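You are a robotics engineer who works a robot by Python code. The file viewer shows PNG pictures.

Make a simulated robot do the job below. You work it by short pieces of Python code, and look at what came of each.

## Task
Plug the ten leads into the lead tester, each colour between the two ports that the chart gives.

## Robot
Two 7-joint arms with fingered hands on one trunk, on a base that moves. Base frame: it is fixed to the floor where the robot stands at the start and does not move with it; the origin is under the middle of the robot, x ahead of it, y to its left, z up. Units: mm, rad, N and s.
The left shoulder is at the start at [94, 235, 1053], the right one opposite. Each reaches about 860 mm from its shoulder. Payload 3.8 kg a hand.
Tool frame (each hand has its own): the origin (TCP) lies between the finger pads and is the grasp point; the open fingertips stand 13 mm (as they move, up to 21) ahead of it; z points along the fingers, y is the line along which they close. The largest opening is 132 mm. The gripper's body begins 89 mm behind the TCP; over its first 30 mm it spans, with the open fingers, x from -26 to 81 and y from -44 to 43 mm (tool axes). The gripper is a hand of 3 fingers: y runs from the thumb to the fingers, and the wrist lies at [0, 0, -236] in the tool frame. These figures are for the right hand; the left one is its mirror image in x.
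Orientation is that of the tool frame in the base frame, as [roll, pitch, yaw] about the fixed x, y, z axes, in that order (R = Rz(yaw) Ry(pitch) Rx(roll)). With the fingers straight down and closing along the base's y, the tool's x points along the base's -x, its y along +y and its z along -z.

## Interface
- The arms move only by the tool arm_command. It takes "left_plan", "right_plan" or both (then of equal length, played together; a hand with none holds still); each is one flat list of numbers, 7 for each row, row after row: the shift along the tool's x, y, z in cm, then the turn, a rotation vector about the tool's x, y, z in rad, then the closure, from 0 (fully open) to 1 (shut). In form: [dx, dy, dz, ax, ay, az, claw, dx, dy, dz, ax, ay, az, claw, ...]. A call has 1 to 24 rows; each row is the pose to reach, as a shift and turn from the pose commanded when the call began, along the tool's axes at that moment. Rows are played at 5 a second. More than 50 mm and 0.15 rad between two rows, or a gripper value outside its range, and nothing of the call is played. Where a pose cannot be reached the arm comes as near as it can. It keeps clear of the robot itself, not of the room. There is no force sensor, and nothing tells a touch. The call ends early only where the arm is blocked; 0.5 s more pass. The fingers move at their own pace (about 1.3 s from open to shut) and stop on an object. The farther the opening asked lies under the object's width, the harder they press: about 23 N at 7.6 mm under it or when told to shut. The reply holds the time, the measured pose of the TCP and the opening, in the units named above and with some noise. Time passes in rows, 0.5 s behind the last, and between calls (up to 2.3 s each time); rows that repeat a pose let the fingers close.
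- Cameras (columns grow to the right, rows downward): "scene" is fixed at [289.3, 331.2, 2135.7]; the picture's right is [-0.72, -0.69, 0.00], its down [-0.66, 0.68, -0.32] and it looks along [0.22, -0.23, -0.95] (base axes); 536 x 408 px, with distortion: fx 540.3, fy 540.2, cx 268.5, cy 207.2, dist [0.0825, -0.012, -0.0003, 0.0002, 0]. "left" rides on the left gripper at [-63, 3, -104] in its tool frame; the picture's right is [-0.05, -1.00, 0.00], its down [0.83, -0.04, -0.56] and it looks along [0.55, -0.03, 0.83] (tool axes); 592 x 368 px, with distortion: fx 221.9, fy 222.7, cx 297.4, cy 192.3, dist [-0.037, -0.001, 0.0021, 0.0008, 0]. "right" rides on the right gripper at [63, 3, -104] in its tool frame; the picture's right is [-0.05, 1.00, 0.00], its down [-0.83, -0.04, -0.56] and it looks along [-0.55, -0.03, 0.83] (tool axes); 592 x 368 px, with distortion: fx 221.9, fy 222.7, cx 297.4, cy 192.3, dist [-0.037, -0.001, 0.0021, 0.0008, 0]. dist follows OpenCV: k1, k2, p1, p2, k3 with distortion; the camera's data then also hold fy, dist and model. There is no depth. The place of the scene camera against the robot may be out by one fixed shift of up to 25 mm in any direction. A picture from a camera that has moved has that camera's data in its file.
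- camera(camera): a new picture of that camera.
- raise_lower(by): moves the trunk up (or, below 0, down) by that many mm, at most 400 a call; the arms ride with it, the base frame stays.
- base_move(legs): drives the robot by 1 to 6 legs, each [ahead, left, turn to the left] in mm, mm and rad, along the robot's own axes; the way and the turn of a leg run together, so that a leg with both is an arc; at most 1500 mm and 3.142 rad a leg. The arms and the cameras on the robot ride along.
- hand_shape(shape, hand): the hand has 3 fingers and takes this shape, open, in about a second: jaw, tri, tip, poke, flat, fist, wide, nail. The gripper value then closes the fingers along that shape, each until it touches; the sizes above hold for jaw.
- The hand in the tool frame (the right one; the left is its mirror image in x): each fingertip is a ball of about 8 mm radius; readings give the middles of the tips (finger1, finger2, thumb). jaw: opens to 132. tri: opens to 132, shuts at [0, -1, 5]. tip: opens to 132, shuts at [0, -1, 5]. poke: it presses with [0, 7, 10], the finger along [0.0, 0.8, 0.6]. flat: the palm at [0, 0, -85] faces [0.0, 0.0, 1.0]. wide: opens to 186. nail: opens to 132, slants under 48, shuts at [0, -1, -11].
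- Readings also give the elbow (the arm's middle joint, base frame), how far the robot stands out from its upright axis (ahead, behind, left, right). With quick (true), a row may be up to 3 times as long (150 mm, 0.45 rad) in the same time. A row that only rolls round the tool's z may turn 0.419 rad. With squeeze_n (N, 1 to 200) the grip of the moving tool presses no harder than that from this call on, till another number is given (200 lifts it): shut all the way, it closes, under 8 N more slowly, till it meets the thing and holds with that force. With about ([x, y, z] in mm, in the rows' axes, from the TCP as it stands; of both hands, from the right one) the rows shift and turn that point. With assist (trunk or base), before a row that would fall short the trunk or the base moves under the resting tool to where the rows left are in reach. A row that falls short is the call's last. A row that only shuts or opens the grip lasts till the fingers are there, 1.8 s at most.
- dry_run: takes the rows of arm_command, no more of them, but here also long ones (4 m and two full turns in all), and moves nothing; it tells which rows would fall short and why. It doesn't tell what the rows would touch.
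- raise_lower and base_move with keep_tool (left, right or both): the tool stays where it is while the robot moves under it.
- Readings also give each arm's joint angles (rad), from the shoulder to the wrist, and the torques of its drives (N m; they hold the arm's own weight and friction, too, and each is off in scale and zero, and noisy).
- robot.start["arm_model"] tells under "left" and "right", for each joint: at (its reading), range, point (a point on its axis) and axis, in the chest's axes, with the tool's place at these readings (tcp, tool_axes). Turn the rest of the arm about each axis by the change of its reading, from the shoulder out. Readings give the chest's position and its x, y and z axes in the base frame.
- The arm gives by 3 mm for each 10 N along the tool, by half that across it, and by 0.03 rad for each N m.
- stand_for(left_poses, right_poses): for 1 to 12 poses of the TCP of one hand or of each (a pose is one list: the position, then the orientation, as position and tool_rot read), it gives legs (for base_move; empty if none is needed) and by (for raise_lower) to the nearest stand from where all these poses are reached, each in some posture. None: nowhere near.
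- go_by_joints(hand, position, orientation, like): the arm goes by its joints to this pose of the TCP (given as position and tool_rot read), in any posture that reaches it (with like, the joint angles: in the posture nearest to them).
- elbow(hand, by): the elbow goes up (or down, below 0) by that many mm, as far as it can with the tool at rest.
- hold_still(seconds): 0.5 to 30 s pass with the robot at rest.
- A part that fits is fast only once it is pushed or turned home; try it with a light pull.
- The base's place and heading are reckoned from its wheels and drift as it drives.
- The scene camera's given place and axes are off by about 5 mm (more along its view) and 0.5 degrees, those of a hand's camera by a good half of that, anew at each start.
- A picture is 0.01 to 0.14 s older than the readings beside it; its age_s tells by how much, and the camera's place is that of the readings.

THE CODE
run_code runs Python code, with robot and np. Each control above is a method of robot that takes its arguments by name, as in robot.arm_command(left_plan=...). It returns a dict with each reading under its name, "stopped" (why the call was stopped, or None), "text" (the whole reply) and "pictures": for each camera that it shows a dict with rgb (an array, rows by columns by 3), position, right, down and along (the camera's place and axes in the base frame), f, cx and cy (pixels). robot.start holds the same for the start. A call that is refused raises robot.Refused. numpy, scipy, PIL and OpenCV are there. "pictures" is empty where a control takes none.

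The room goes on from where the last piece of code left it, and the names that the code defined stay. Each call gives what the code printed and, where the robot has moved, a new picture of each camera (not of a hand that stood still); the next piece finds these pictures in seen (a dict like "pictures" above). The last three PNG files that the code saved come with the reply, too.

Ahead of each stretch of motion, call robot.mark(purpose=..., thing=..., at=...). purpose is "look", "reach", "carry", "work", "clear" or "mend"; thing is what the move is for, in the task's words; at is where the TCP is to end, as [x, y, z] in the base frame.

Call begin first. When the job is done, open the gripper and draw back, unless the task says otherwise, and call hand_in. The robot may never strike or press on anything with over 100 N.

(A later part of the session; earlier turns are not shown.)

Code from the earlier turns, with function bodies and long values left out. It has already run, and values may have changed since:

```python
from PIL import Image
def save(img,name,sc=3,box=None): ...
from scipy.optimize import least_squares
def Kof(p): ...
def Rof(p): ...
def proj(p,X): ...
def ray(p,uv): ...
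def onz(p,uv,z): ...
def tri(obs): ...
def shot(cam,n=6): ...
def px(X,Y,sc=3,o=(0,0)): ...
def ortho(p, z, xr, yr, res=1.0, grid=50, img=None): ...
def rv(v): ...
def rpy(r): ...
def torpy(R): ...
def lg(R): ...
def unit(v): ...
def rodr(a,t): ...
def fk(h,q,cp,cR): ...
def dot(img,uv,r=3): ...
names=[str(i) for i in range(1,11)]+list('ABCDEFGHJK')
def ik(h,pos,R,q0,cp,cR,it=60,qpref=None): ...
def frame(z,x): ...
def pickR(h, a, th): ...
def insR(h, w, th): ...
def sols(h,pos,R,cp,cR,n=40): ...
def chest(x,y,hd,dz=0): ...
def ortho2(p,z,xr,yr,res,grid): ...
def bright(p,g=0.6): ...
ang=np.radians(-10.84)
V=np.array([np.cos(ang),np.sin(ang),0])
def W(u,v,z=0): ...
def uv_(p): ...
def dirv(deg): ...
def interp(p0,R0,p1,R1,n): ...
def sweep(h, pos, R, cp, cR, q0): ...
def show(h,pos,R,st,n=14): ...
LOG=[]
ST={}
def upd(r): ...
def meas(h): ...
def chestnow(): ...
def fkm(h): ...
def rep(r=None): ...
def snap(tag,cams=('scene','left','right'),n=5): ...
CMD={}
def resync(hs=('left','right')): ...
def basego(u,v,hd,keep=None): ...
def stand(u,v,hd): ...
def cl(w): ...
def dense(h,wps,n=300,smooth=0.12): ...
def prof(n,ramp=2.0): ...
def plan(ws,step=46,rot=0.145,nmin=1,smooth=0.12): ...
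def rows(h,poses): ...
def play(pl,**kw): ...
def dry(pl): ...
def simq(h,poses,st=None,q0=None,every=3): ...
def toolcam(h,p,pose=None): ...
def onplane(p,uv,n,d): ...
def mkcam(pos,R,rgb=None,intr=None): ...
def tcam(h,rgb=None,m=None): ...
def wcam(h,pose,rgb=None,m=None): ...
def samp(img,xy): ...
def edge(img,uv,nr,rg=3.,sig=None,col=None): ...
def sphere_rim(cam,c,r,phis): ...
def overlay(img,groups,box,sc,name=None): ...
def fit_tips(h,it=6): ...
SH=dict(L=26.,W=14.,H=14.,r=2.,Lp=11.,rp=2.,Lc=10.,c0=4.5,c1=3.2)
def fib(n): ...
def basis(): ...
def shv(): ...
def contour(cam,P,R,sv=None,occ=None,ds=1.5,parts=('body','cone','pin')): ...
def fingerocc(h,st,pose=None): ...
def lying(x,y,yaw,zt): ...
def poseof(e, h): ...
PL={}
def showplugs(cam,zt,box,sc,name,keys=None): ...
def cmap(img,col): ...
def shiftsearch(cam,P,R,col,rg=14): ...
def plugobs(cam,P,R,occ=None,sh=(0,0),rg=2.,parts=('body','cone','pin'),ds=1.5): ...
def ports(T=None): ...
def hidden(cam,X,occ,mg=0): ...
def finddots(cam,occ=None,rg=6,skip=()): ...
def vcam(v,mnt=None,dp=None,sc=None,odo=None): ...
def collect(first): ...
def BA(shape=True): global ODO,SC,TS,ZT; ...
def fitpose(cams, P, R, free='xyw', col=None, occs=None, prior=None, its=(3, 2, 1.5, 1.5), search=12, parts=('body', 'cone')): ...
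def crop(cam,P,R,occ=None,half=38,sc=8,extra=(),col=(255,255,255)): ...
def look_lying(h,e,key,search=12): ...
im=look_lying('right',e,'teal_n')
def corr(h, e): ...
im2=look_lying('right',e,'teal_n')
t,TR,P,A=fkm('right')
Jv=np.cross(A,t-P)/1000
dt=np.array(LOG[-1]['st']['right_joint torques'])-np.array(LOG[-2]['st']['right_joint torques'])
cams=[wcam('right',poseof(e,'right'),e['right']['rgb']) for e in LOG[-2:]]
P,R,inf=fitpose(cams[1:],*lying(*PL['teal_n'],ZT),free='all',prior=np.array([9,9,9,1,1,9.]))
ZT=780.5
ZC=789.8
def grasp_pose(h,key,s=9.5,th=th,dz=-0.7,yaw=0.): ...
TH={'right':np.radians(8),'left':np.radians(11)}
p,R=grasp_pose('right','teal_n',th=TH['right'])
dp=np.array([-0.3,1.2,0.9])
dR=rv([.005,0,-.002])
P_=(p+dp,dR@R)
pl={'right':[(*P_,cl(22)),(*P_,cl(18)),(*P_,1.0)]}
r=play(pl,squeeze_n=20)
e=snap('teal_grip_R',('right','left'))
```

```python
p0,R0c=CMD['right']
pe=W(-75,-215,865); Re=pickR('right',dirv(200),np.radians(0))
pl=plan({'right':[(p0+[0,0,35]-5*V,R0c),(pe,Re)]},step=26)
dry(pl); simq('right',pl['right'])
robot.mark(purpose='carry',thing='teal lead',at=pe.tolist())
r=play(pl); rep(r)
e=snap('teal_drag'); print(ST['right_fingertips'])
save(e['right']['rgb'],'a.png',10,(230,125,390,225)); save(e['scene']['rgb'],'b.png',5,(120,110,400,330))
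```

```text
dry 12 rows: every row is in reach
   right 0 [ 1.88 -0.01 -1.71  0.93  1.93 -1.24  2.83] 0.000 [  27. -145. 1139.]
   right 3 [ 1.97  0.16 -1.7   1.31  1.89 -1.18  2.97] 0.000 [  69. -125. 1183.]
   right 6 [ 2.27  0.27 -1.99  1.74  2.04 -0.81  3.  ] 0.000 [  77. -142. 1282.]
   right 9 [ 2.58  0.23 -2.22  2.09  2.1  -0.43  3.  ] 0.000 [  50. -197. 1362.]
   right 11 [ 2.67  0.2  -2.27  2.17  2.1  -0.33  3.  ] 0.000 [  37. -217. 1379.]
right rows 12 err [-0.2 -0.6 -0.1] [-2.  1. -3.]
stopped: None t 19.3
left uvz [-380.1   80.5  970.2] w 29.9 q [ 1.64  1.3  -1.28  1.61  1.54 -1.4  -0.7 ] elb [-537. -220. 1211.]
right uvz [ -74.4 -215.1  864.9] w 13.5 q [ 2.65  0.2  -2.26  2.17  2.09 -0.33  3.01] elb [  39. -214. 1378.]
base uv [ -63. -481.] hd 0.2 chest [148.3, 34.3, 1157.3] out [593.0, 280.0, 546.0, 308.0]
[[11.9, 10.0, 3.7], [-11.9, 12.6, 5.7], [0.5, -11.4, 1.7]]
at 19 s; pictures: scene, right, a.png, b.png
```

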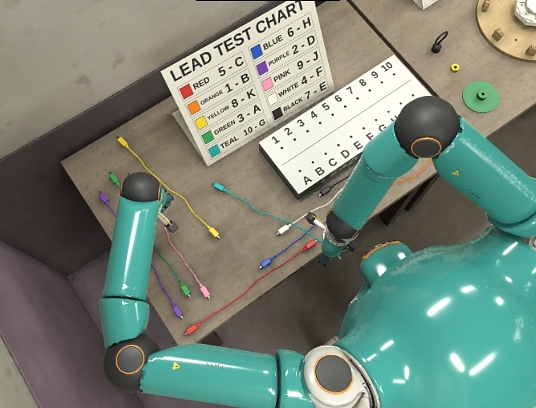

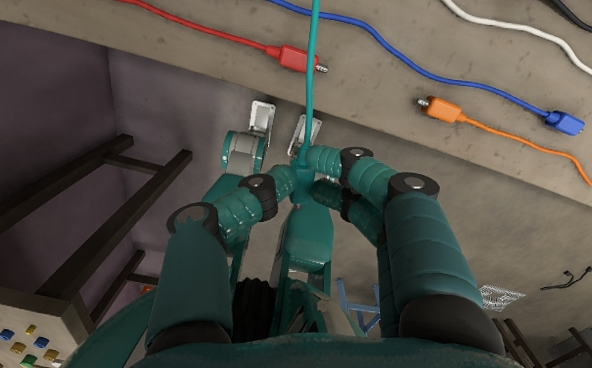

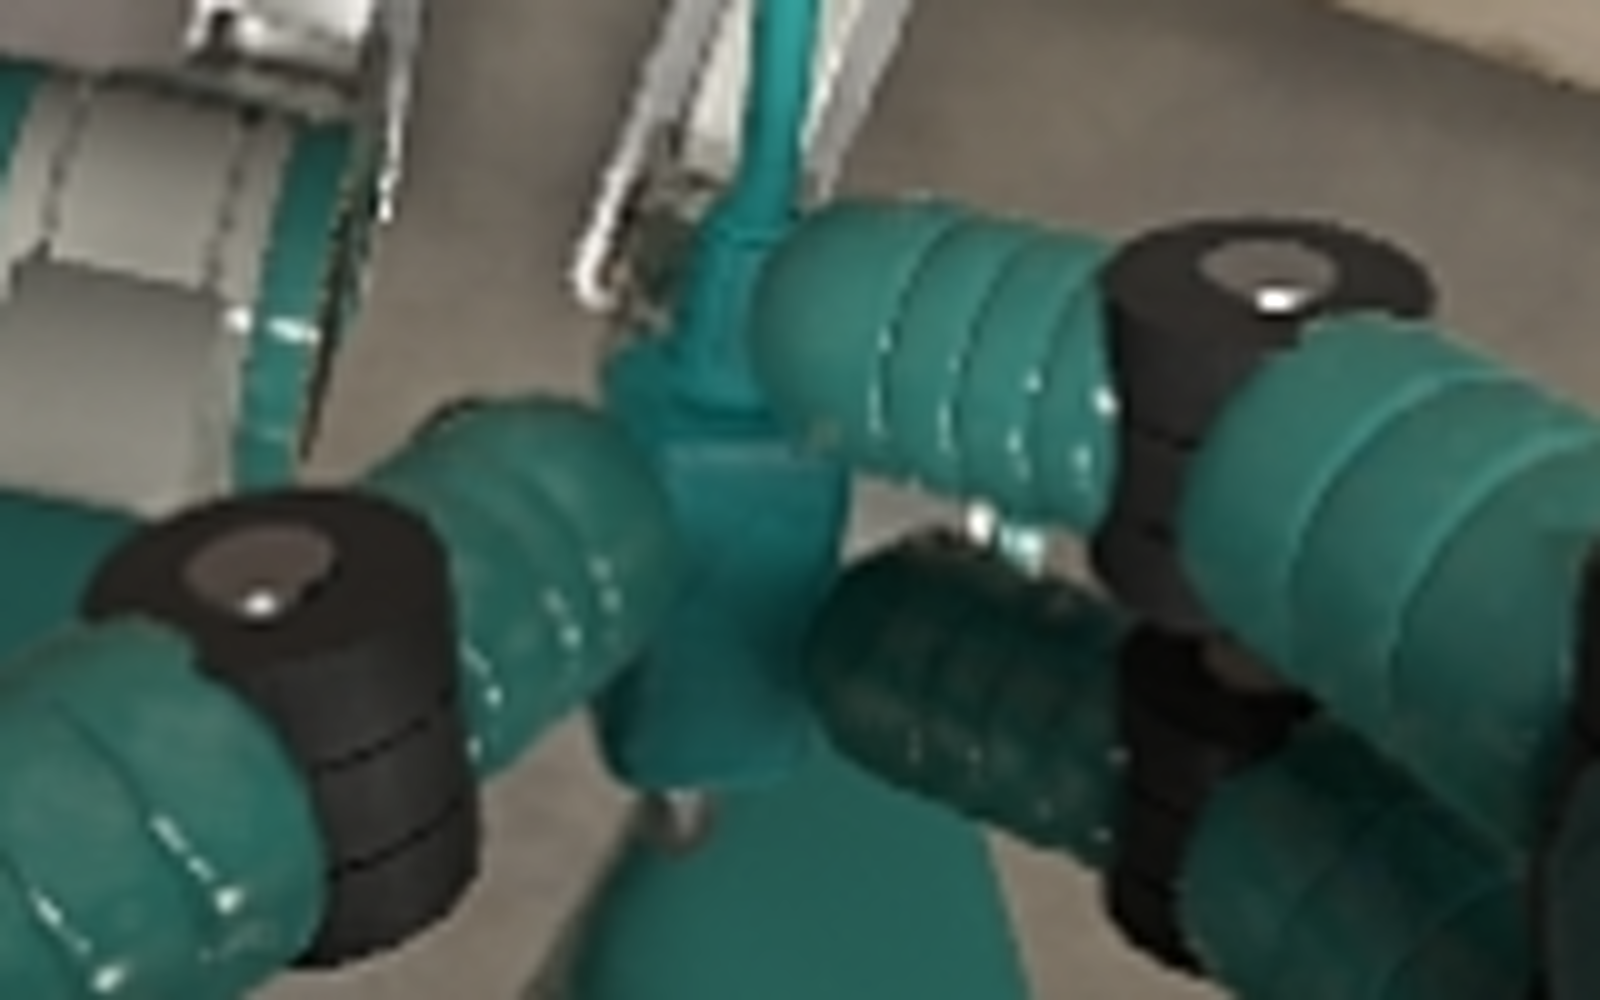

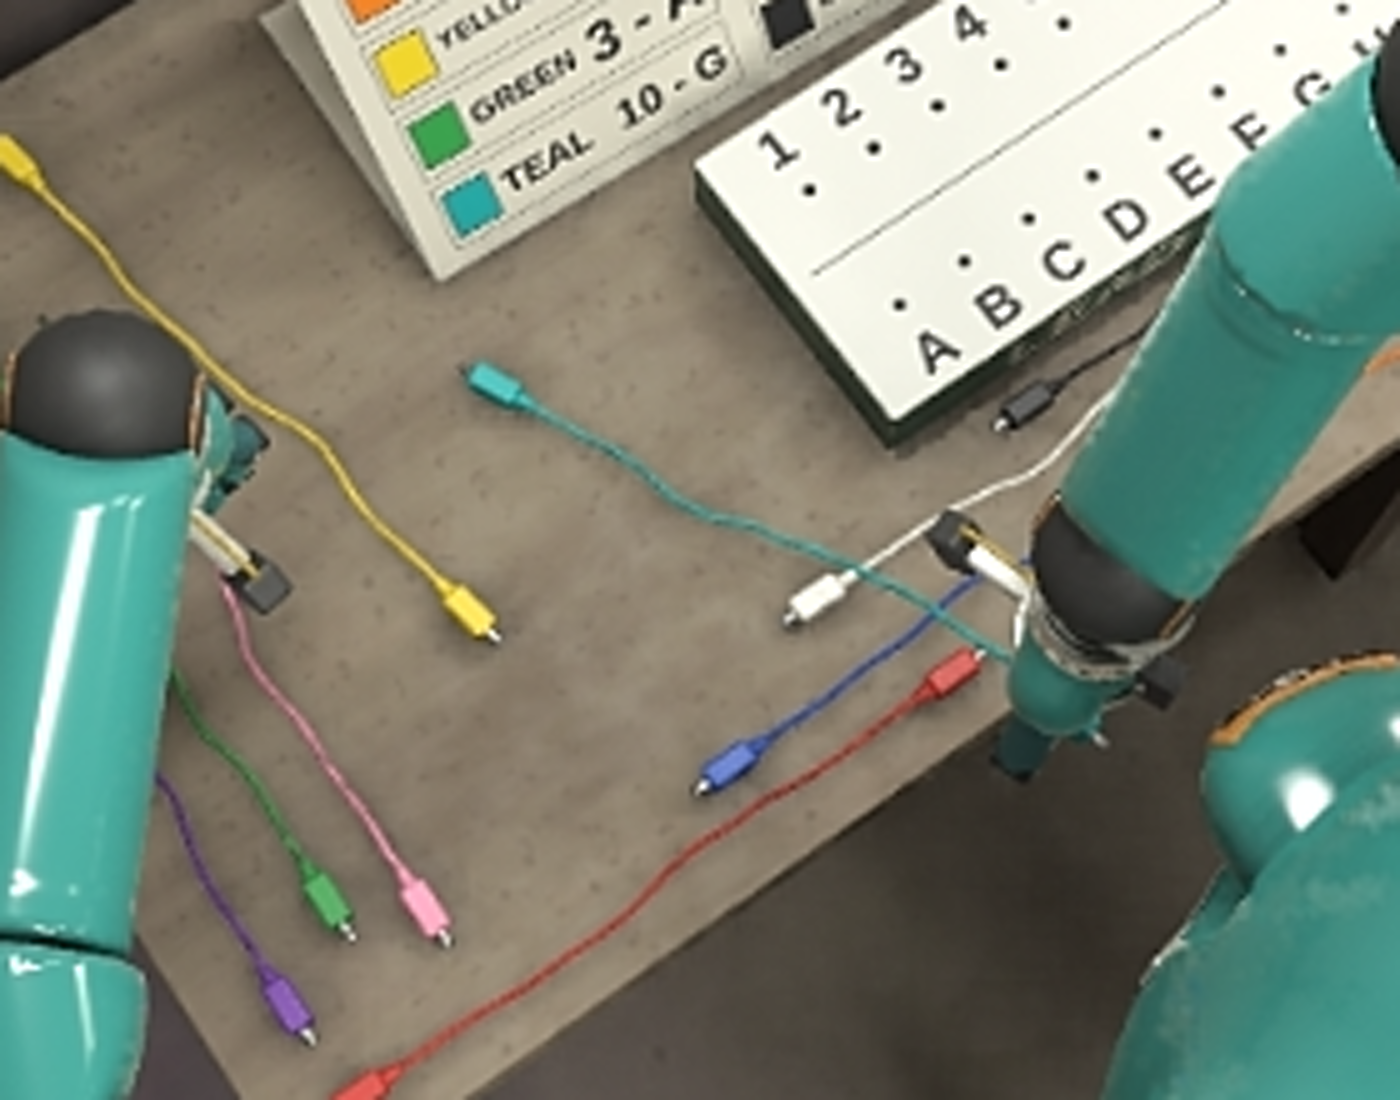

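```python
def scam(e): return vcam(dict(h='scene',e=e))
e=LOG[-1]; sc_=scam(e)
b=onz(sc_,px(494,383,5,(120,110)),788)[0]; c=onz(sc_,px(590,440,5,(120,110)),784)[0]; a=unit((b-c)*[1,1,0])
PL['teal_f']=np.r_[(b+13*a)[:2],np.arctan2(a[1],a[0])]
P,R,inf=fitpose([sc_],*lying(*PL['teal_f'],ZT),col='teal',search=3,parts=('body',)); PL['teal_f']=np.r_[P[:2],np.arctan2(R[1,0],R[0,0])]
print(uv_(P),np.degrees(PL['teal_f'][2]-ang),inf)
ims=[]
for e in (LOG[0],LOG[3],LOG[-1]):
    sc_=scam(e); p,R=np.array(e['st']['right_position']),rpy(e['st']['right_tool_rot'])
    gs=[]
    for x,col in((0,(255,0,0)),(-30,(255,255,0)),(-45,(255,0,255)),(-60,(255,255,255))):
        gs.append((proj(sc_,p+np.array([[x,0,z] for z in range(-240,1,20)])@R.T),col))
    c=proj(sc_,p-150*R[:,2])[0].astype(int); ims.append(overlay(sc_['rgb'],gs,(c[0]-40,c[1]-40,c[0]+40,c[1]+50),7))
Image.fromarray(np.hstack(ims)).save('a.png')
p,R=grasp_pose('left','teal_f',th=TH['left'])
pl=plan({'left':[(p-50*R[:,2],R,cl(26))]}); dry(pl); simq('left',pl['left'])
```

```text
[-195.66  120.26] 11.266208455602289 {'rms': 0.84, 'n': 24, 'sd': array([1.78, 1.16, 2.15])}
dry 8 rows: every row is in reach
   left 0 [ 1.63  1.28 -1.28  1.62  1.53 -1.39 -0.67] 0.000 [-533. -214. 1206.]
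   left 3 [ 1.61  1.06 -1.34  1.61  1.42 -1.35 -0.45] 0.000 [-485. -169. 1175.]
   left 6 [ 1.6   0.81 -1.39  1.48  1.34 -1.31 -0.32] 0.000 [-419. -134. 1140.]
   left 7 [ 1.6   0.79 -1.39  1.47  1.33 -1.31 -0.31] 0.000 [-414. -132. 1137.]
at 19 s; pictures: scene, a.png
```

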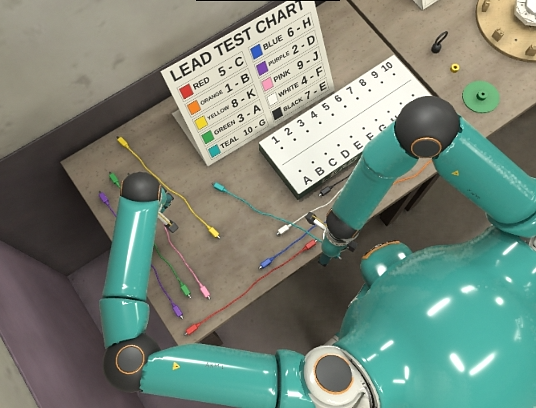

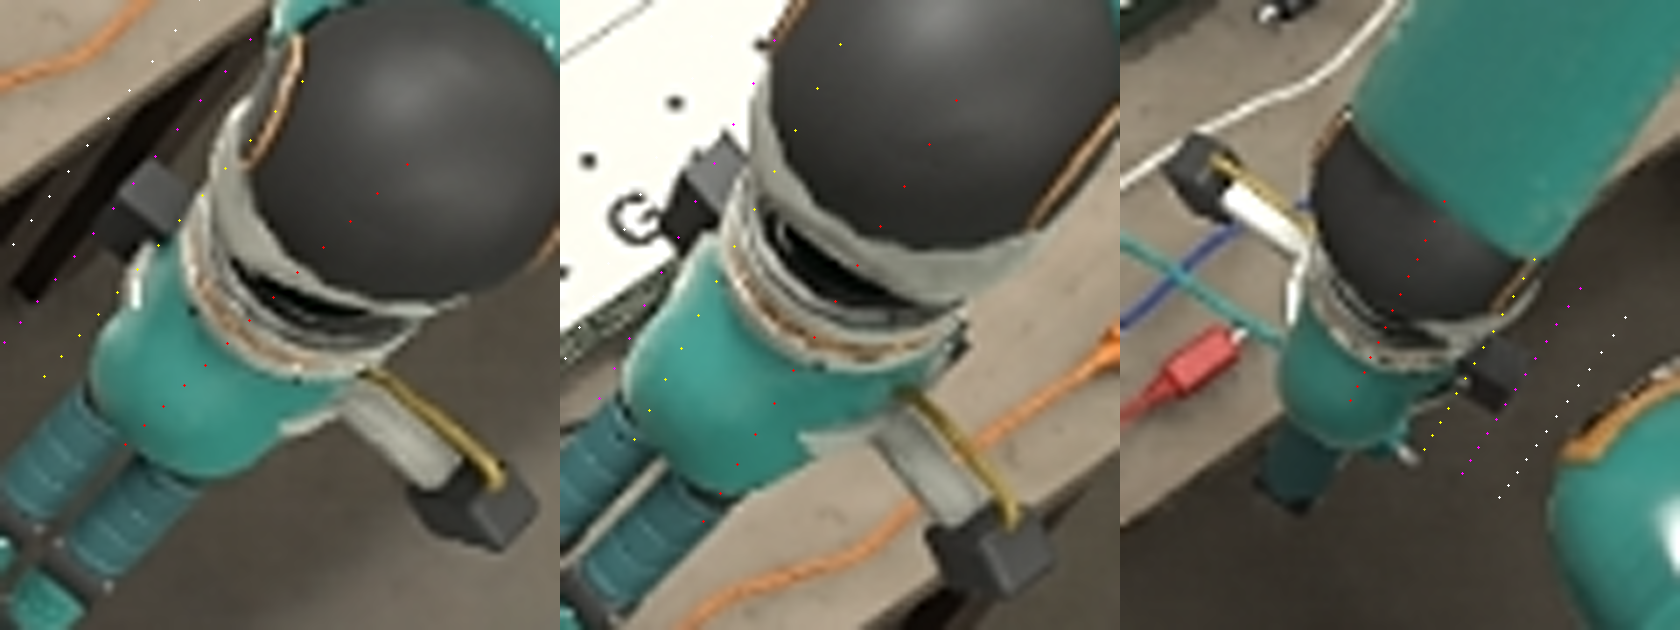

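```python
TH['left']=np.radians(13)
PL['teal_f'][2]=ang+np.radians(17)
p,R=grasp_pose('left','teal_f',th=TH['left'])
robot.mark(purpose='reach',thing='teal lead, far plug',at=p.tolist())
r=play(plan({'left':[(p-45*R[:,2],R,cl(26))]})); rep(r)
e=snap('teal_pre_L',('left',)); im=look_lying('left',e,'teal_f')
pose=poseof(e,'left'); cam=wcam('left',pose,e['left']['rgb'])
P,R,inf=fitpose([cam],*lying(*PL['teal_f'],ZT),free='all',prior=np.array([9,9,9,9,9,9.]),occs=[fingerocc('left',e['st'],pose)]); print(P,np.degrees(torpy(R)),inf)
Image.fromarray(np.hstack([im,crop(cam,P,R)])).save('a.png'); print(ST['left_joint torques'])
```

```text
left rows 8 err [-0.6 -0.6  0.7] [ 8.  2. -6.]
stopped: None t 21.2
left uvz [-185.    88.9  841.2] w 25.3 q [ 1.59  0.77 -1.39  1.49  1.27 -1.34 -0.17] elb [-408. -129. 1129.]
right uvz [ -74.5 -214.9  864.9] w 13.5 q [ 2.66  0.21 -2.26  2.17  2.09 -0.34  3.01] elb [  39. -215. 1381.]
base uv [ -63. -481.] hd 0.2 chest [148.8, 33.2, 1156.4] out [605.0, 280.0, 417.0, 308.0]
teal_f [-197.24  118.73] 22.9 {'rms': 0.68, 'n': 103, 'sd': array([0.16, 0.11, 0.17])} in tool [20.04 -3.72 59.66]
[762.42  57.18 782.48] [-0.56 -0.67 12.92] {'rms': 0.37, 'n': 102, 'sd': array([1.12, 0.13, 1.75, 0.57, 2.35, 0.21])}
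[16.2, 5.84, 7.02, 0.17, -0.26, 0.09, -0.05]
at 21 s; pictures: scene, left, a.png
```

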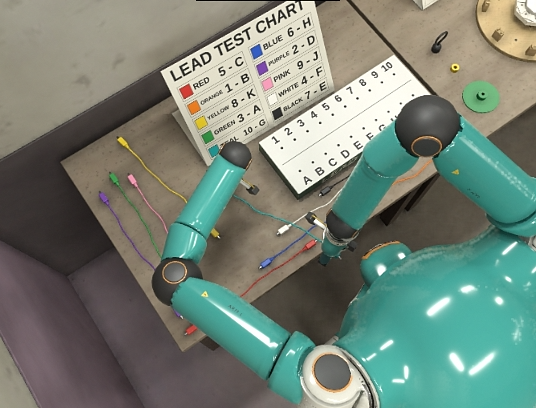

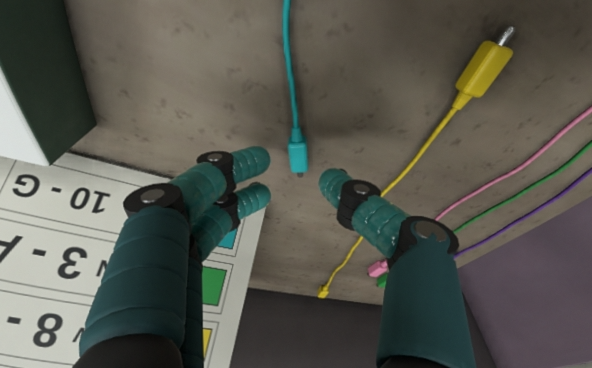

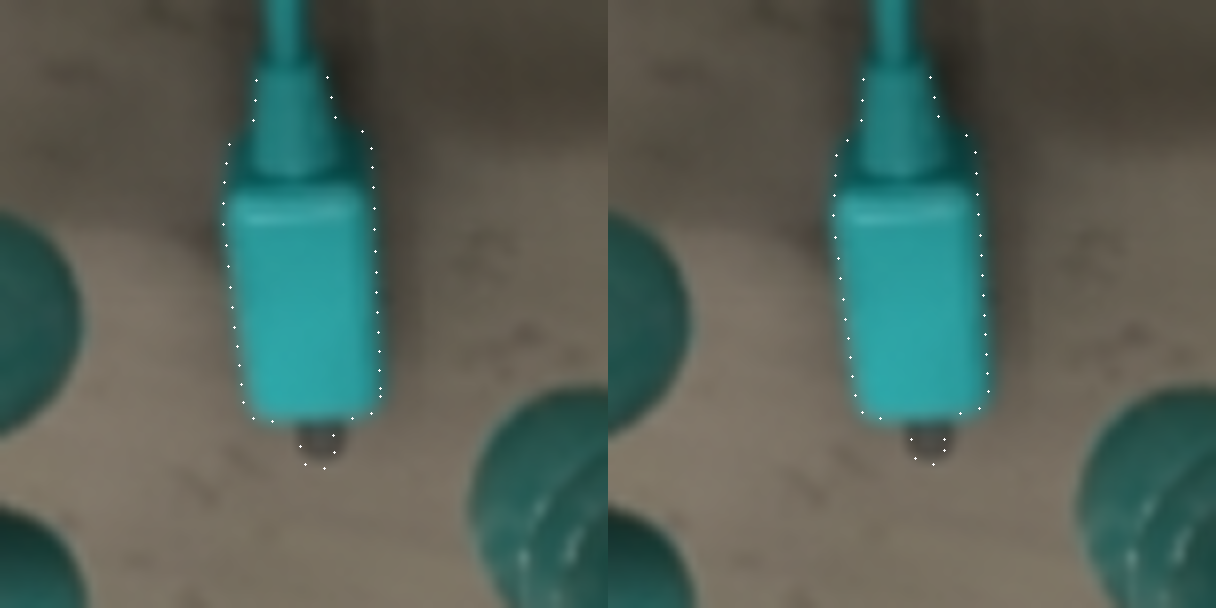

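```python
def force(h,e0,e1):
    st=e1['st']; t,TR,P,A=fk(h,st[h+'_joint angles'],np.array(st['chest position']),np.array(st['chest axes']).T); Jv=np.cross(A,t-P)/1000
    dt=np.array(st[h+'_joint torques'])-np.array(e0['st'][h+'_joint torques']); return np.linalg.lstsq(Jv,-dt,rcond=None)[0]
e0=LOG[-1]; p,R=grasp_pose('left','teal_f',th=TH['left'])
dp,dR=corr('left',e0); print(dp,lg(dR)*1000); dp*=.6; dR=rv(lg(dR)*.6)
r=play(plan({'left':[(p+dp,dR@R,cl(24))]},step=22,nmin=4)); rep(r)
e=snap('teal_at_L',('left',)); print(poseof(e,'left')[0]-p,'F',force('left',e0,e),ST['left_fingertips']); im2=look_lying('left',e,'teal_f'); 
pose=poseof(e,'left'); cams=[wcam('left',poseof(x,'left'),x['left']['rgb']) for x in(e0,e)]
P,R,inf=fitpose(cams,*lying(*PL['teal_f'],ZT),free='all',prior=np.array([9,9,9,1,1,9.]),occs=[fingerocc('left',x['st'],poseof(x,'left')) for x in(e0,e)]); print(P,np.degrees(torpy(R)),inf)
Image.fromarray(np.hstack([im2,crop(cams[1],P,R)])).save('a.png')
print(grasp_pose('left','teal_f',th=TH['left'])[0]-pose[0])
```

```text
[ 1.36  1.66 -0.57] [-7.67 -0.76  4.86]
left rows 4 err [ 0.2 -1.3  1. ] [-1.  3. -4.]
stopped: None t 22.5
left uvz [-188.    99.4  797.3] w 23.4 q [ 1.54  0.7  -1.42  1.36  1.24 -1.27 -0.11] elb [-394. -128. 1106.]
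right uvz [ -74.5 -215.1  865. ] w 13.5 q [ 2.65  0.21 -2.26  2.17  2.09 -0.34  3.01] elb [  39. -215. 1381.]
base uv [ -63. -481.] hd 0.2 chest [148.5, 33.4, 1156.8] out [619.0, 280.0, 405.0, 308.0]
[ 0.89 -0.87  0.46] F [0.27 1.05 1.63] [[-12.0, 19.7, 4.3], [11.8, 20.6, 7.4], [-0.3, -22.0, 3.3]]
teal_f [-198.32  117.83] 24.6 {'rms': 0.74, 'n': 126, 'sd': array([0.13, 0.11, 0.14])} in tool [18.56 -2.89 14.09]
[757.86  56.99 787.19] [ 1.    2.66 13.06] {'rms': 0.71, 'n': 222, 'sd': array([0.31, 0.04, 0.33, 0.21, 0.39, 0.1 ])}
[-1.4   1.44 -0.46]
at 22 s; pictures: scene, left, a.png
```

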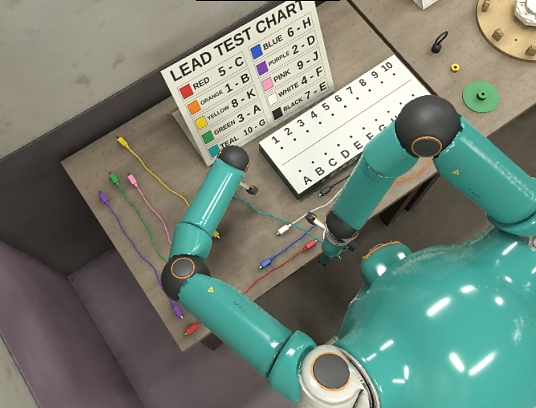

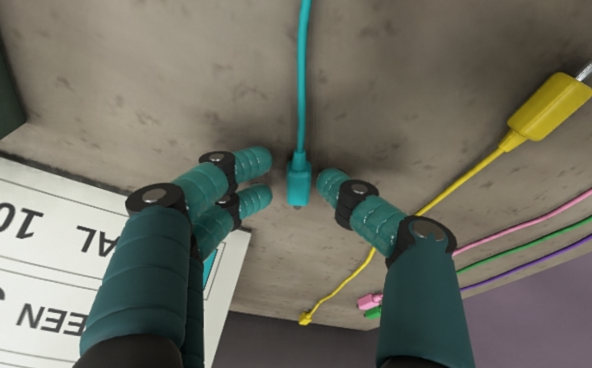

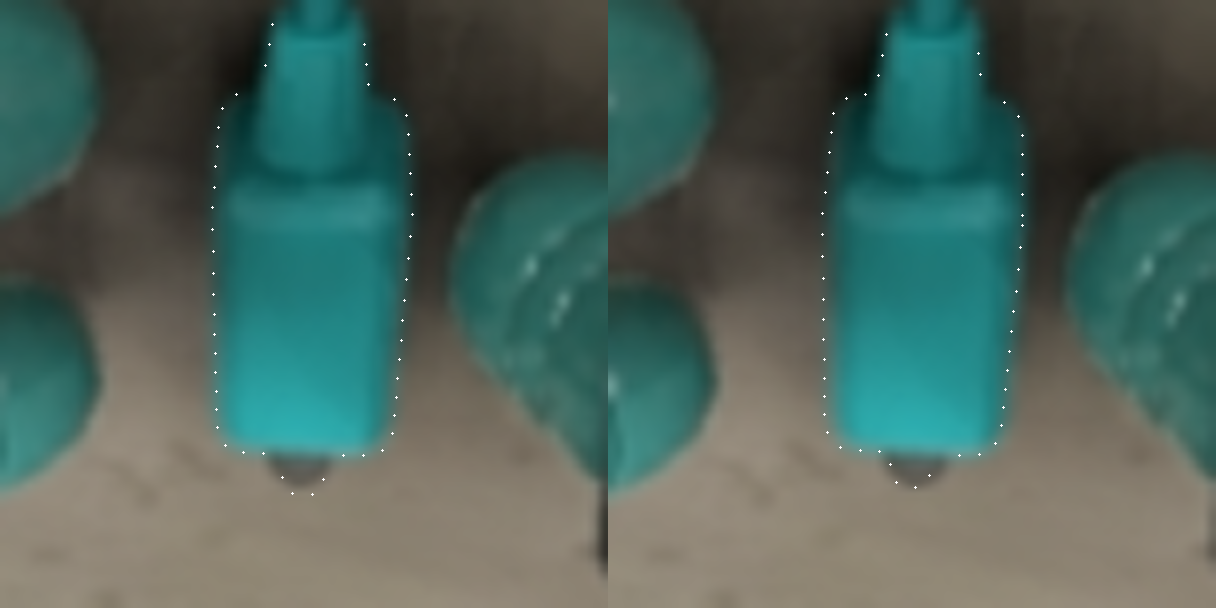

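```python
p,R=grasp_pose('left','teal_f',th=TH['left']); d_=p-poseof(LOG[-1],'left')[0]; d_[2]=-1.2
P_=(CMD['left'][0]+d_,CMD['left'][1])
r=play({'left':[(*P_,cl(20)),(*P_,cl(17)),(*P_,1.0)]},squeeze_n=20); rep(r)
e=snap('teal_grip_L',('left',)); print('F',force('left',LOG[-3],e),ST['left_fingertips'])
save(e['left']['rgb'],'a.png',10,(220,125,380,225))
```

```text
left rows 3 err [-0.4 -1.5  2.6] [-1.  3. -4.]
stopped: None t 23.6
left uvz [-188.8   97.2  797.7] w 14.8 q [ 1.54  0.71 -1.42  1.38  1.24 -1.28 -0.1 ] elb [-398. -129. 1107.]
right uvz [ -74.5 -215.1  864.9] w 13.5 q [ 2.65  0.21 -2.26  2.17  2.09 -0.34  3.01] elb [  39. -215. 1381.]
base uv [ -63. -481.] hd 0.2 chest [148.4, 33.4, 1156.7] out [615.0, 280.0, 407.0, 308.0]
F [ 0.37 -0.22  1.04] [[-12.2, 11.0, 3.7], [11.9, 13.6, 3.6], [0.0, -10.9, 1.1]]
at 24 s; pictures: scene, left, a.png
```

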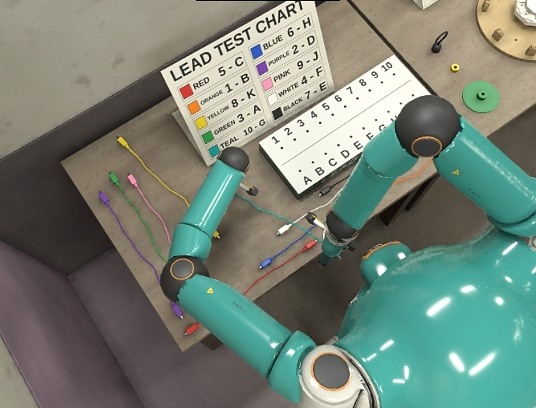

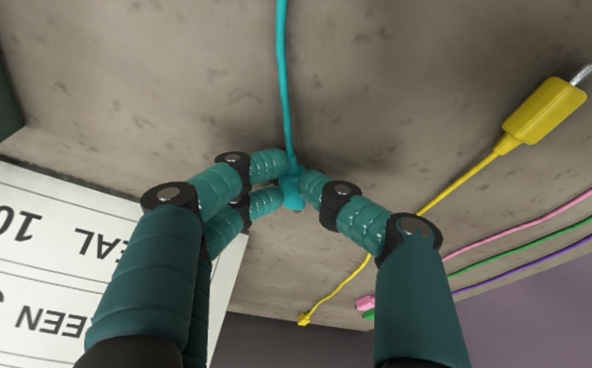

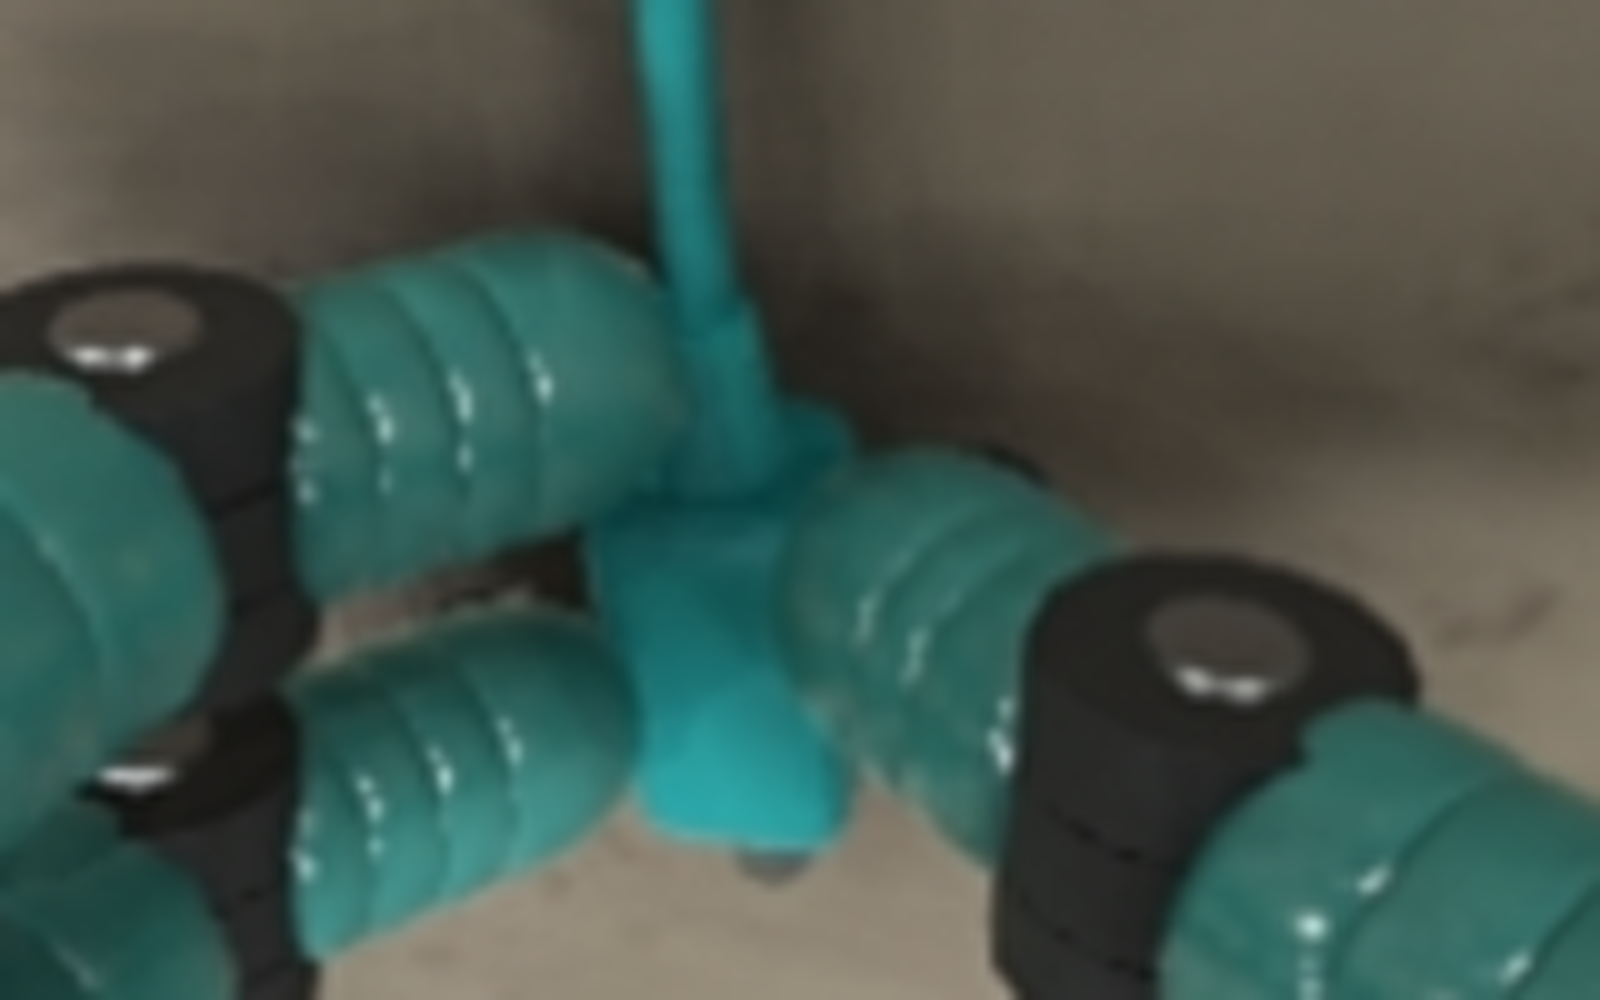

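```python
def tipocc(h,st,mg=0.6):
    T=np.array(st[h+'_fingertips']); o=[]
    for t in T:
        sg=np.sign(t[1]); dip=np.array([t[0],t[1]+sg*(17 if sg>0 else 11),t[2]-17]); r0=(8.0 if sg>0 else 8.8)+mg
        for f in np.linspace(0,1,8): o.append((t+(dip-t)*f,r0+3*f*f))
        pip=np.array([t[0],sg*41,-44])
        for f in np.linspace(0,1,5): o.append((dip+(pip-dip)*f,13))
    return o
def nomgrip(h,th,s=9.5,yaw=8.,roll=10.):
    sx=1 if h=='right' else -1
    a=np.array([-sx*np.cos(th),0,np.sin(th)]); u=np.array([-sx*np.sin(th),0,-np.cos(th)]); R=np.c_[a,np.cross(u,a),u]
    R=R@rv([0,0,-sx*np.radians(yaw)])@rv([sx*np.radians(roll),0,0])
    c=a*(s+12.5-13)-u*(7.5+12*np.sin(th))+[0,0.3,-1.5]
    return c+13*R[:,0],R
def wire(cam,P,R):
    L,Wd,Hh,r=shv()[:4]; k=r*.3; pts=[]; t=np.linspace(0,1,9)[:,None]
    C=lambda i,j,l:np.array([-k if i else -L+k,(Wd/2-k)*j,(Hh/2-k)*l])
    co=R.T@(cam['position']-P); vis={('x',1):co[0]>0,('x',0):co[0]<-L,('y',1):co[1]>Wd/2,('y',-1):co[1]<-Wd/2,('z',1):co[2]>Hh/2,('z',-1):co[2]<-Hh/2}
    for j in(1,-1):
        for l in(1,-1):
            if vis['y',j] and vis['z',l]: pts.append(C(0,j,l)*(1-t)+C(1,j,l)*t)
    for i in(0,1):
        for l in(1,-1):
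            if vis['x',i] and vis['z',l]: pts.append(C(i,1,l)*(1-t)+C(i,-1,l)*t)
            if vis['x',i] and vis['y',l]: pts.append(C(i,l,1)*(1-t)+C(i,l,-1)*t)
    a=np.linspace(0,2*np.pi,16,endpoint=False)
    pts.append(np.c_[a*0-L-SH['Lc'],SH['c1']*np.cos(a),SH['c1']*np.sin(a)]); pts.append(np.c_[a*0-L,SH['c0']*np.cos(a),SH['c0']*np.sin(a)])
    return proj(cam,np.concatenate(pts)@R.T+P)
def gdesc(h,P,R):
    sx=1 if h=='right' else -1; a=R[:,0]
    f2=np.array([-12*sx,12.8,3.6]); tb=np.array([0,-11.2,1.5])
    return 'tilt %.1f yaw %.1f roll %.1f s %.1f | f2 %s thumb %s | tip %s'%(np.degrees(np.arcsin(a[2])),np.degrees(np.arcsin(-a[1])),np.degrees(np.arcsin(R[1,2])),(P-f2)@a,R.T@(f2-P),R.T@(tb-P),P+SH['Lp']*a)
GR={}; ims=[]
for h,e in(('right',LOG[6]),('left',LOG[-1])):
    print(e['tag']); cam=tcam(h,e[h]['rgb']); occ=tipocc(h,e['st'])
    P,R=nomgrip(h,TH[h]); print(gdesc(h,P,R))
    P1,R1,inf=fitpose([cam],P,R,free='all',occs=[occ],prior=np.array([2,2,1.5,12,4,8.]),its=(4,3,2,1.5,1.5)); print(gdesc(h,P1,R1),inf); GR[h]=(P1,R1)
    ims.append(crop(cam,P1,R1,occ,sc=11,extra=[(wire(cam,P1,R1),(255,0,0))]))
Image.fromarray(np.hstack(ims)).save('a.png')
```

```text
teal_grip_R
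tilt 7.9 yaw 8.0 roll -9.9 s 11.2 | f2 [-11.18  13.69   3.47] thumb [-19.9  -11.31   8.29] | tip [-31.66  -3.11  12.21]
tilt 1.7 yaw 6.8 roll -13.6 s 7.1 | f2 [-7.07 13.23  1.31] thumb [-16.21 -10.9    8.97] | tip [-28.82  -1.85   8.52] {'rms': 0.71, 'n': 62, 'sd': array([0.69, 0.16, 0.91, 0.66, 1.67, 0.34])}
teal_grip_L
tilt 12.9 yaw 8.0 roll -9.9 s 10.9 | f2 [-10.94 -14.09   5.57] thumb [-19.64  11.09   9.34] | tip [30.11 -3.11 15.92]
tilt 14.6 yaw 7.5 roll 9.1 s 13.2 | f2 [-13.22 -11.22   9.99] thumb [-22.13  13.67   4.94] | tip [32.06 -2.99 17.21] {'rms': 0.54, 'n': 56, 'sd': array([0.82, 0.21, 0.76, 0.81, 0.83, 0.36])}
at 24 s; pictures: a.png
```

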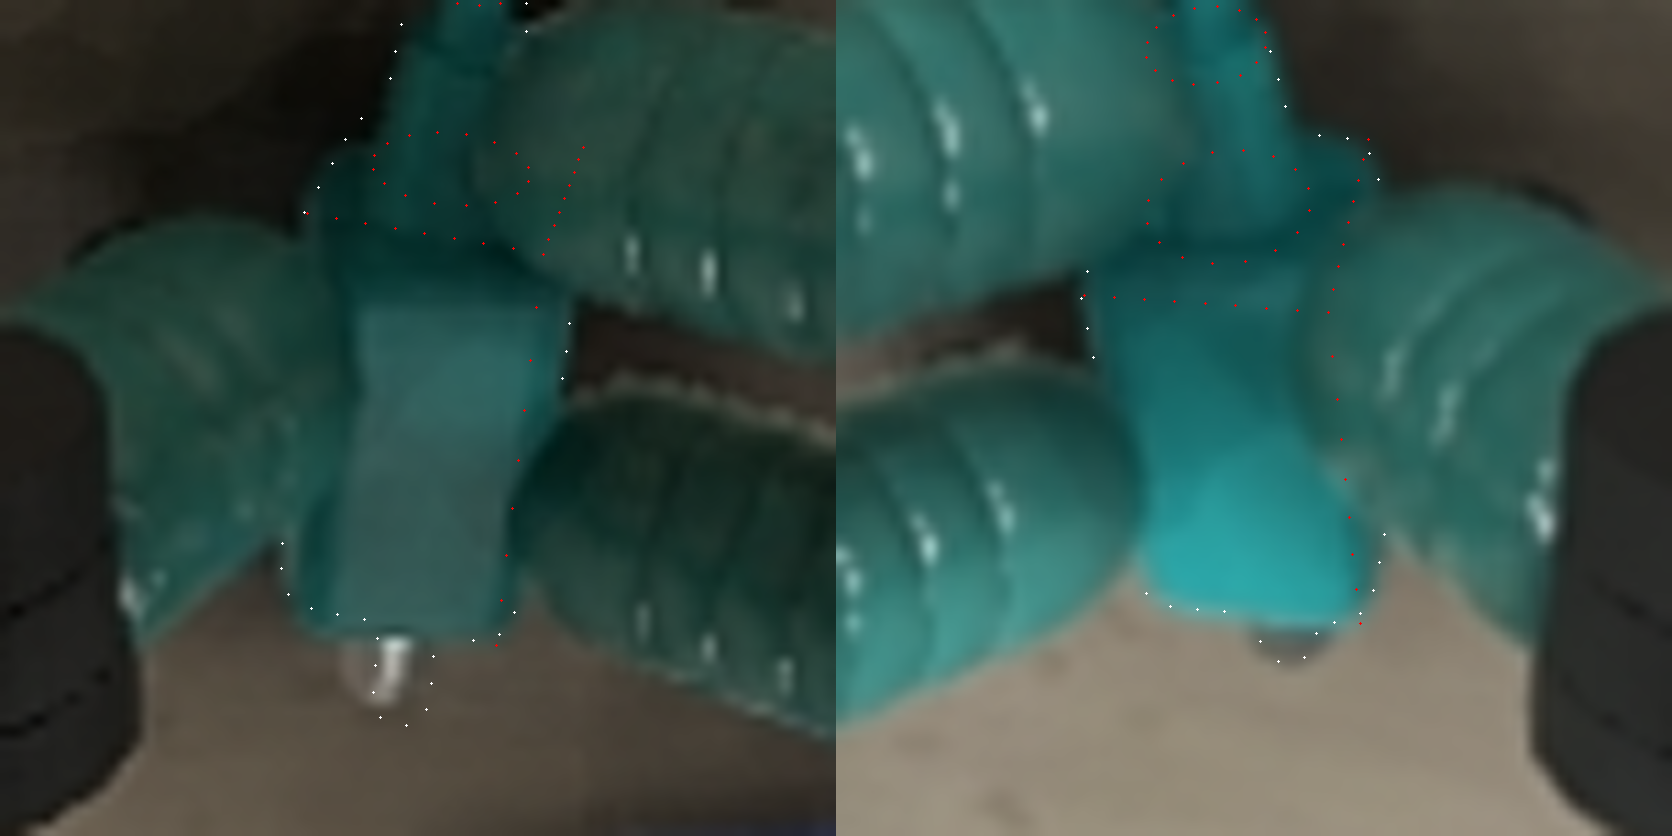

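```python
def tostand(pose,st):
    # pose meant for stand st -> same pose relative to the robot where it stands now
    b=ST['robot x, y, heading']; Z=rv([0,0,b[2]-(ang+np.radians(st[2]))])
    return Z@(pose[0]-W(st[0],st[1]))+[b[0],b[1],0],Z@pose[1]
def uvz(p): return np.r_[uv_(p),p[2]]
def port(n): return ports()[names.index(n)]
for st in [(150,-500,-15),(120,-480,-20),(180,-500,-10)]:
    print('=====',st)
    print('L'); show('left',port('10')+[0,0,22],insR('left',dirv(-90),TH['left']),st,8)
    print('R'); show('right',port('G')+[0,0,22],insR('right',dirv(5),TH['right']),st,8)
```

```text
===== (150, -500, -15)
L
     [ 1.01  0.25 -0.35  0.92 -1.36  0.93 -3.  ] elb [ -24. -160.] 939
     [ 0.99  0.18 -0.19  0.92 -1.52  1.01 -2.99] elb [ -10. -171.] 931
     [ 0.98  0.11 -0.03  0.92 -1.68  1.09 -2.99] elb [   7. -180.] 927
     [ 0.99  0.05  0.09  0.92 -1.8   1.15 -3.  ] elb [  20. -187.] 925

     [ 1.76  0.39 -2.47  0.92  1.41  0.96  2.19] elb [ 23. -83.] 1122
     [ 1.66  0.48 -2.16  0.93  1.08  0.81  2.25] elb [ -9. -79.] 1104
     [ 1.49  0.55 -1.74  0.93  0.55  0.66  2.46] elb [-42. -84.] 1068
     [ 1.38  0.56 -1.49  0.93  0.18  0.62  2.65] elb [-54. -92.] 1043
     [ 1.23  0.51 -1.12  0.93 -0.38  0.64  2.94] elb [ -60. -110.] 1005

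     [ 1.25  0.52 -1.16  0.93  2.82 -0.63 -0.23] elb [ -60. -107.] 1009
     [ 1.03  0.31 -0.48  0.92  1.93 -0.86  0.12] elb [ -35. -151.] 947
     [ 1.04 -0.12  0.49  0.92  1.   -1.33  0.06] elb [  63. -203.] 932
     [ 1.34 -0.33  1.38  0.93  0.32 -1.56 -0.24] elb [ 133. -203.] 989
     [ 1.75 -0.19  2.46  0.93 -0.5  -1.52 -0.67] elb [ 145. -158.] 1082

R
     [ 1.64  0.41 -2.1   1.85  2.82  1.56  0.73] elb [ 483. -212.] 1093
     [ 1.28  0.54 -1.7   1.86  2.58  1.38  0.34] elb [ 539. -271.] 1007
     [ 0.77  0.46 -1.13  1.86  2.4   1.02 -0.14] elb [ 526. -382.] 894
     [ 0.38  0.12 -0.68  1.84  2.42  0.62 -0.73] elb [ 421. -481.] 832
     [ 0.18 -0.21 -0.41  1.83  2.79  0.4  -1.47] elb [ 314. -521.] 838

     [ 0.77  0.46 -1.13  1.86 -0.74 -1.02  3.  ] elb [ 527. -381.] 894
     [ 0.55  0.31 -0.88  1.85 -0.77 -0.82  2.73] elb [ 482. -437.] 854
     [ 0.31  0.03 -0.59  1.84 -0.66 -0.54  2.24] elb [ 391. -497.] 829
     [ 0.18 -0.21 -0.41  1.83 -0.35 -0.4   1.67] elb [ 314. -521.] 838
     [ 0.1  -0.4  -0.28  1.82  0.05 -0.36  1.08] elb [ 258. -527.] 858

     [ 1.96  0.11 -2.48  1.84  0.02 -1.64 -1.93] elb [ 371. -191.] 1164
     [ 1.78  0.31 -2.26  1.85 -0.19 -1.61 -2.22] elb [ 443. -197.] 1126
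     [ 1.57  0.45 -2.02  1.86 -0.38 -1.53 -2.5 ] elb [ 500. -223.] 1075
     [ 1.32  0.53 -1.74  1.86 -0.53 -1.4  -2.76] elb [ 535. -263.] 1017
     [ 1.06  0.54 -1.46  1.86 -0.65 -1.24 -3.  ] elb [ 546. -315.] 957

===== (120, -480, -20)
L
     [ 0.98  0.44 -0.63  1.11 -1.12  0.67 -2.95] elb [ -76. -113.] 944
     [ 0.94  0.37 -0.49  1.1  -1.28  0.75 -2.9 ] elb [ -66. -126.] 931
     [ 0.89  0.21 -0.2   1.1  -1.59  0.94 -2.87] elb [ -35. -155.] 910
     [ 0.88  0.03  0.12  1.1  -1.88  1.13 -2.9 ] elb [   5. -181.] 902
     [ 0.93 -0.14  0.44  1.1  -2.15  1.3  -2.99] elb [  49. -200.] 909

     [ 1.8   0.45 -2.49  1.11  1.57  0.93  2.02] elb [ 17. -46.] 1142
     [ 1.68  0.57 -2.18  1.11  1.27  0.75  2.06] elb [-23. -39.] 1120
     [ 1.49  0.65 -1.76  1.12  0.76  0.55  2.26] elb [-64. -42.] 1078
     [ 1.32  0.65 -1.43  1.12  0.21  0.46  2.59] elb [-83. -55.] 1039
     [ 1.18  0.61 -1.13  1.11 -0.35  0.48  2.95] elb [-90. -72.] 1002

     [ 1.2   0.62 -1.16  1.12  2.86 -0.47 -0.24] elb [-90. -70.] 1007
     [ 1.01  0.47 -0.71  1.11  2.12 -0.63  0.16] elb [ -81. -106.] 952
     [ 0.88  0.17 -0.13  1.1   1.49 -0.98  0.27] elb [ -27. -160.] 907
     [ 0.95 -0.17  0.51  1.1   0.94 -1.33  0.13] elb [  58. -202.] 912
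     [ 1.22 -0.39  1.22  1.12  0.44 -1.56 -0.14] elb [ 128. -209.] 965

     [ 1.82  0.42 -2.54  1.11 -1.53 -0.96 -1.12] elb [ 24. -48.] 1145
     [ 1.76  0.49 -2.39  1.11 -1.67 -0.86 -1.12] elb [  3. -43.] 1136
     [ 1.64  0.59 -2.08  1.11 -1.98 -0.69 -1.06] elb [-34. -38.] 1111
     [ 1.51  0.64 -1.81  1.12 -2.32 -0.57 -0.92] elb [-60. -41.] 1083
     [ 1.39  0.66 -1.57  1.12 -2.68 -0.49 -0.71] elb [-77. -49.] 1056

R
     [ 1.76  0.34 -2.25  1.88  2.84  1.57  0.88] elb [ 451. -208.] 1122
     [ 1.42  0.53 -1.87  1.89  2.61  1.39  0.48] elb [ 522. -264.] 1041
     [ 0.9   0.54 -1.29  1.89  2.43  1.05 -0.01] elb [ 530. -370.] 924
     [ 0.46  0.27 -0.8   1.88  2.45  0.67 -0.58] elb [ 441. -470.] 843
     [ 0.22 -0.06 -0.51  1.87  2.8   0.44 -1.32] elb [ 329. -517.] 829

     [ 0.66  0.43 -1.03  1.89 -0.74 -0.86  2.86] elb [ 495. -425.] 876
     [ 0.46  0.27 -0.8   1.88 -0.69 -0.67  2.55] elb [ 440. -471.] 843
     [ 0.27  0.02 -0.56  1.87 -0.45 -0.47  2.01] elb [ 353. -510.] 828
     [ 0.16 -0.19 -0.41  1.86 -0.09 -0.4   1.42] elb [ 285. -524.] 836
     [ 0.07 -0.4  -0.27  1.86  0.29 -0.43  0.84] elb [ 223. -523.] 858

     [ 1.97  0.11 -2.5   1.87 -0.06 -1.63 -1.92] elb [ 367. -192.] 1165
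     [ 1.79  0.31 -2.29  1.88 -0.27 -1.59 -2.21] elb [ 440. -204.] 1129
     [ 1.58  0.47 -2.04  1.89 -0.44 -1.48 -2.49] elb [ 497. -235.] 1079
     [ 1.33  0.56 -1.77  1.89 -0.58 -1.34 -2.75] elb [ 531. -280.] 1021
     [ 1.07  0.57 -1.48  1.9  -0.67 -1.17 -2.99] elb [ 539. -333.] 961

     [ 0.07 -0.4  -0.27  1.86 -2.85  0.43 -2.3 ] elb [ 223. -523.] 858

===== (180, -500, -10)
L
     [ 1.74  0.34 -2.45  0.85  1.31  0.98  2.27] elb [  31. -100.] 1112
     [ 1.65  0.42 -2.15  0.85  0.97  0.86  2.34] elb [  2. -98.] 1095
     [ 1.49  0.49 -1.72  0.85  0.43  0.73  2.54] elb [ -27. -104.] 1061
     [ 1.38  0.49 -1.45  0.85  0.06  0.7   2.72] elb [ -37. -113.] 1037
     [ 1.24  0.44 -1.06  0.85 -0.5   0.74  2.98] elb [ -40. -132.] 1000

     [ 1.25  0.45 -1.11  0.85  2.71 -0.73 -0.19] elb [ -40. -129.] 1004
     [ 1.06  0.22 -0.38  0.84  1.83 -0.99  0.08] elb [  -7. -170.] 948
     [ 1.07 -0.11  0.44  0.84  1.04 -1.35  0.03] elb [  71. -204.] 940
     [ 1.34 -0.32  1.34  0.85  0.33 -1.57 -0.24] elb [ 136. -203.] 991
     [ 1.73 -0.21  2.42  0.85 -0.52 -1.53 -0.64] elb [ 146. -162.] 1075

R
     [ 1.51  0.46 -1.96  1.87  2.77  1.61  0.59] elb [ 510. -200.] 1060
     [ 1.13  0.53 -1.55  1.88  2.53  1.41  0.21] elb [ 553. -266.] 971
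     [ 0.64  0.38 -1.01  1.87  2.33  1.02 -0.26] elb [ 523. -386.] 867
     [ 0.27 -0.01 -0.59  1.85  2.35  0.58 -0.83] elb [ 407. -489.] 829
     [ 0.09 -0.34 -0.36  1.84  2.75  0.35 -1.57] elb [ 306. -524.] 851

     [ 0.74  0.44 -1.13  1.87 -0.78 -1.11  2.99] elb [ 539. -357.] 887
     [ 0.52  0.28 -0.88  1.87 -0.84 -0.89  2.74] elb [ 498. -419.] 848
     [ 0.26 -0.02 -0.58  1.85 -0.79 -0.57  2.3 ] elb [ 404. -490.] 829
     [ 0.16 -0.2  -0.45  1.85 -0.62 -0.42  1.94] elb [ 347. -514.] 837
     [ 0.07 -0.4  -0.32  1.84 -0.24 -0.32  1.36] elb [ 288. -526.] 859

     [ 2.04 -0.01 -2.56  1.85  0.22 -1.67 -1.77] elb [ 332. -182.] 1174
     [ 1.87  0.2  -2.36  1.86 -0.   -1.7  -2.06] elb [ 406. -171.] 1144
     [ 1.68  0.37 -2.14  1.87 -0.22 -1.67 -2.35] elb [ 472. -180.] 1100
     [ 1.45  0.48 -1.89  1.88 -0.42 -1.58 -2.62] elb [ 521. -209.] 1045
     [ 1.07  0.53 -1.48  1.88 -0.64 -1.36 -2.99] elb [ 555. -280.] 956
at 24 s; pictures: none, as the robot has not moved
```

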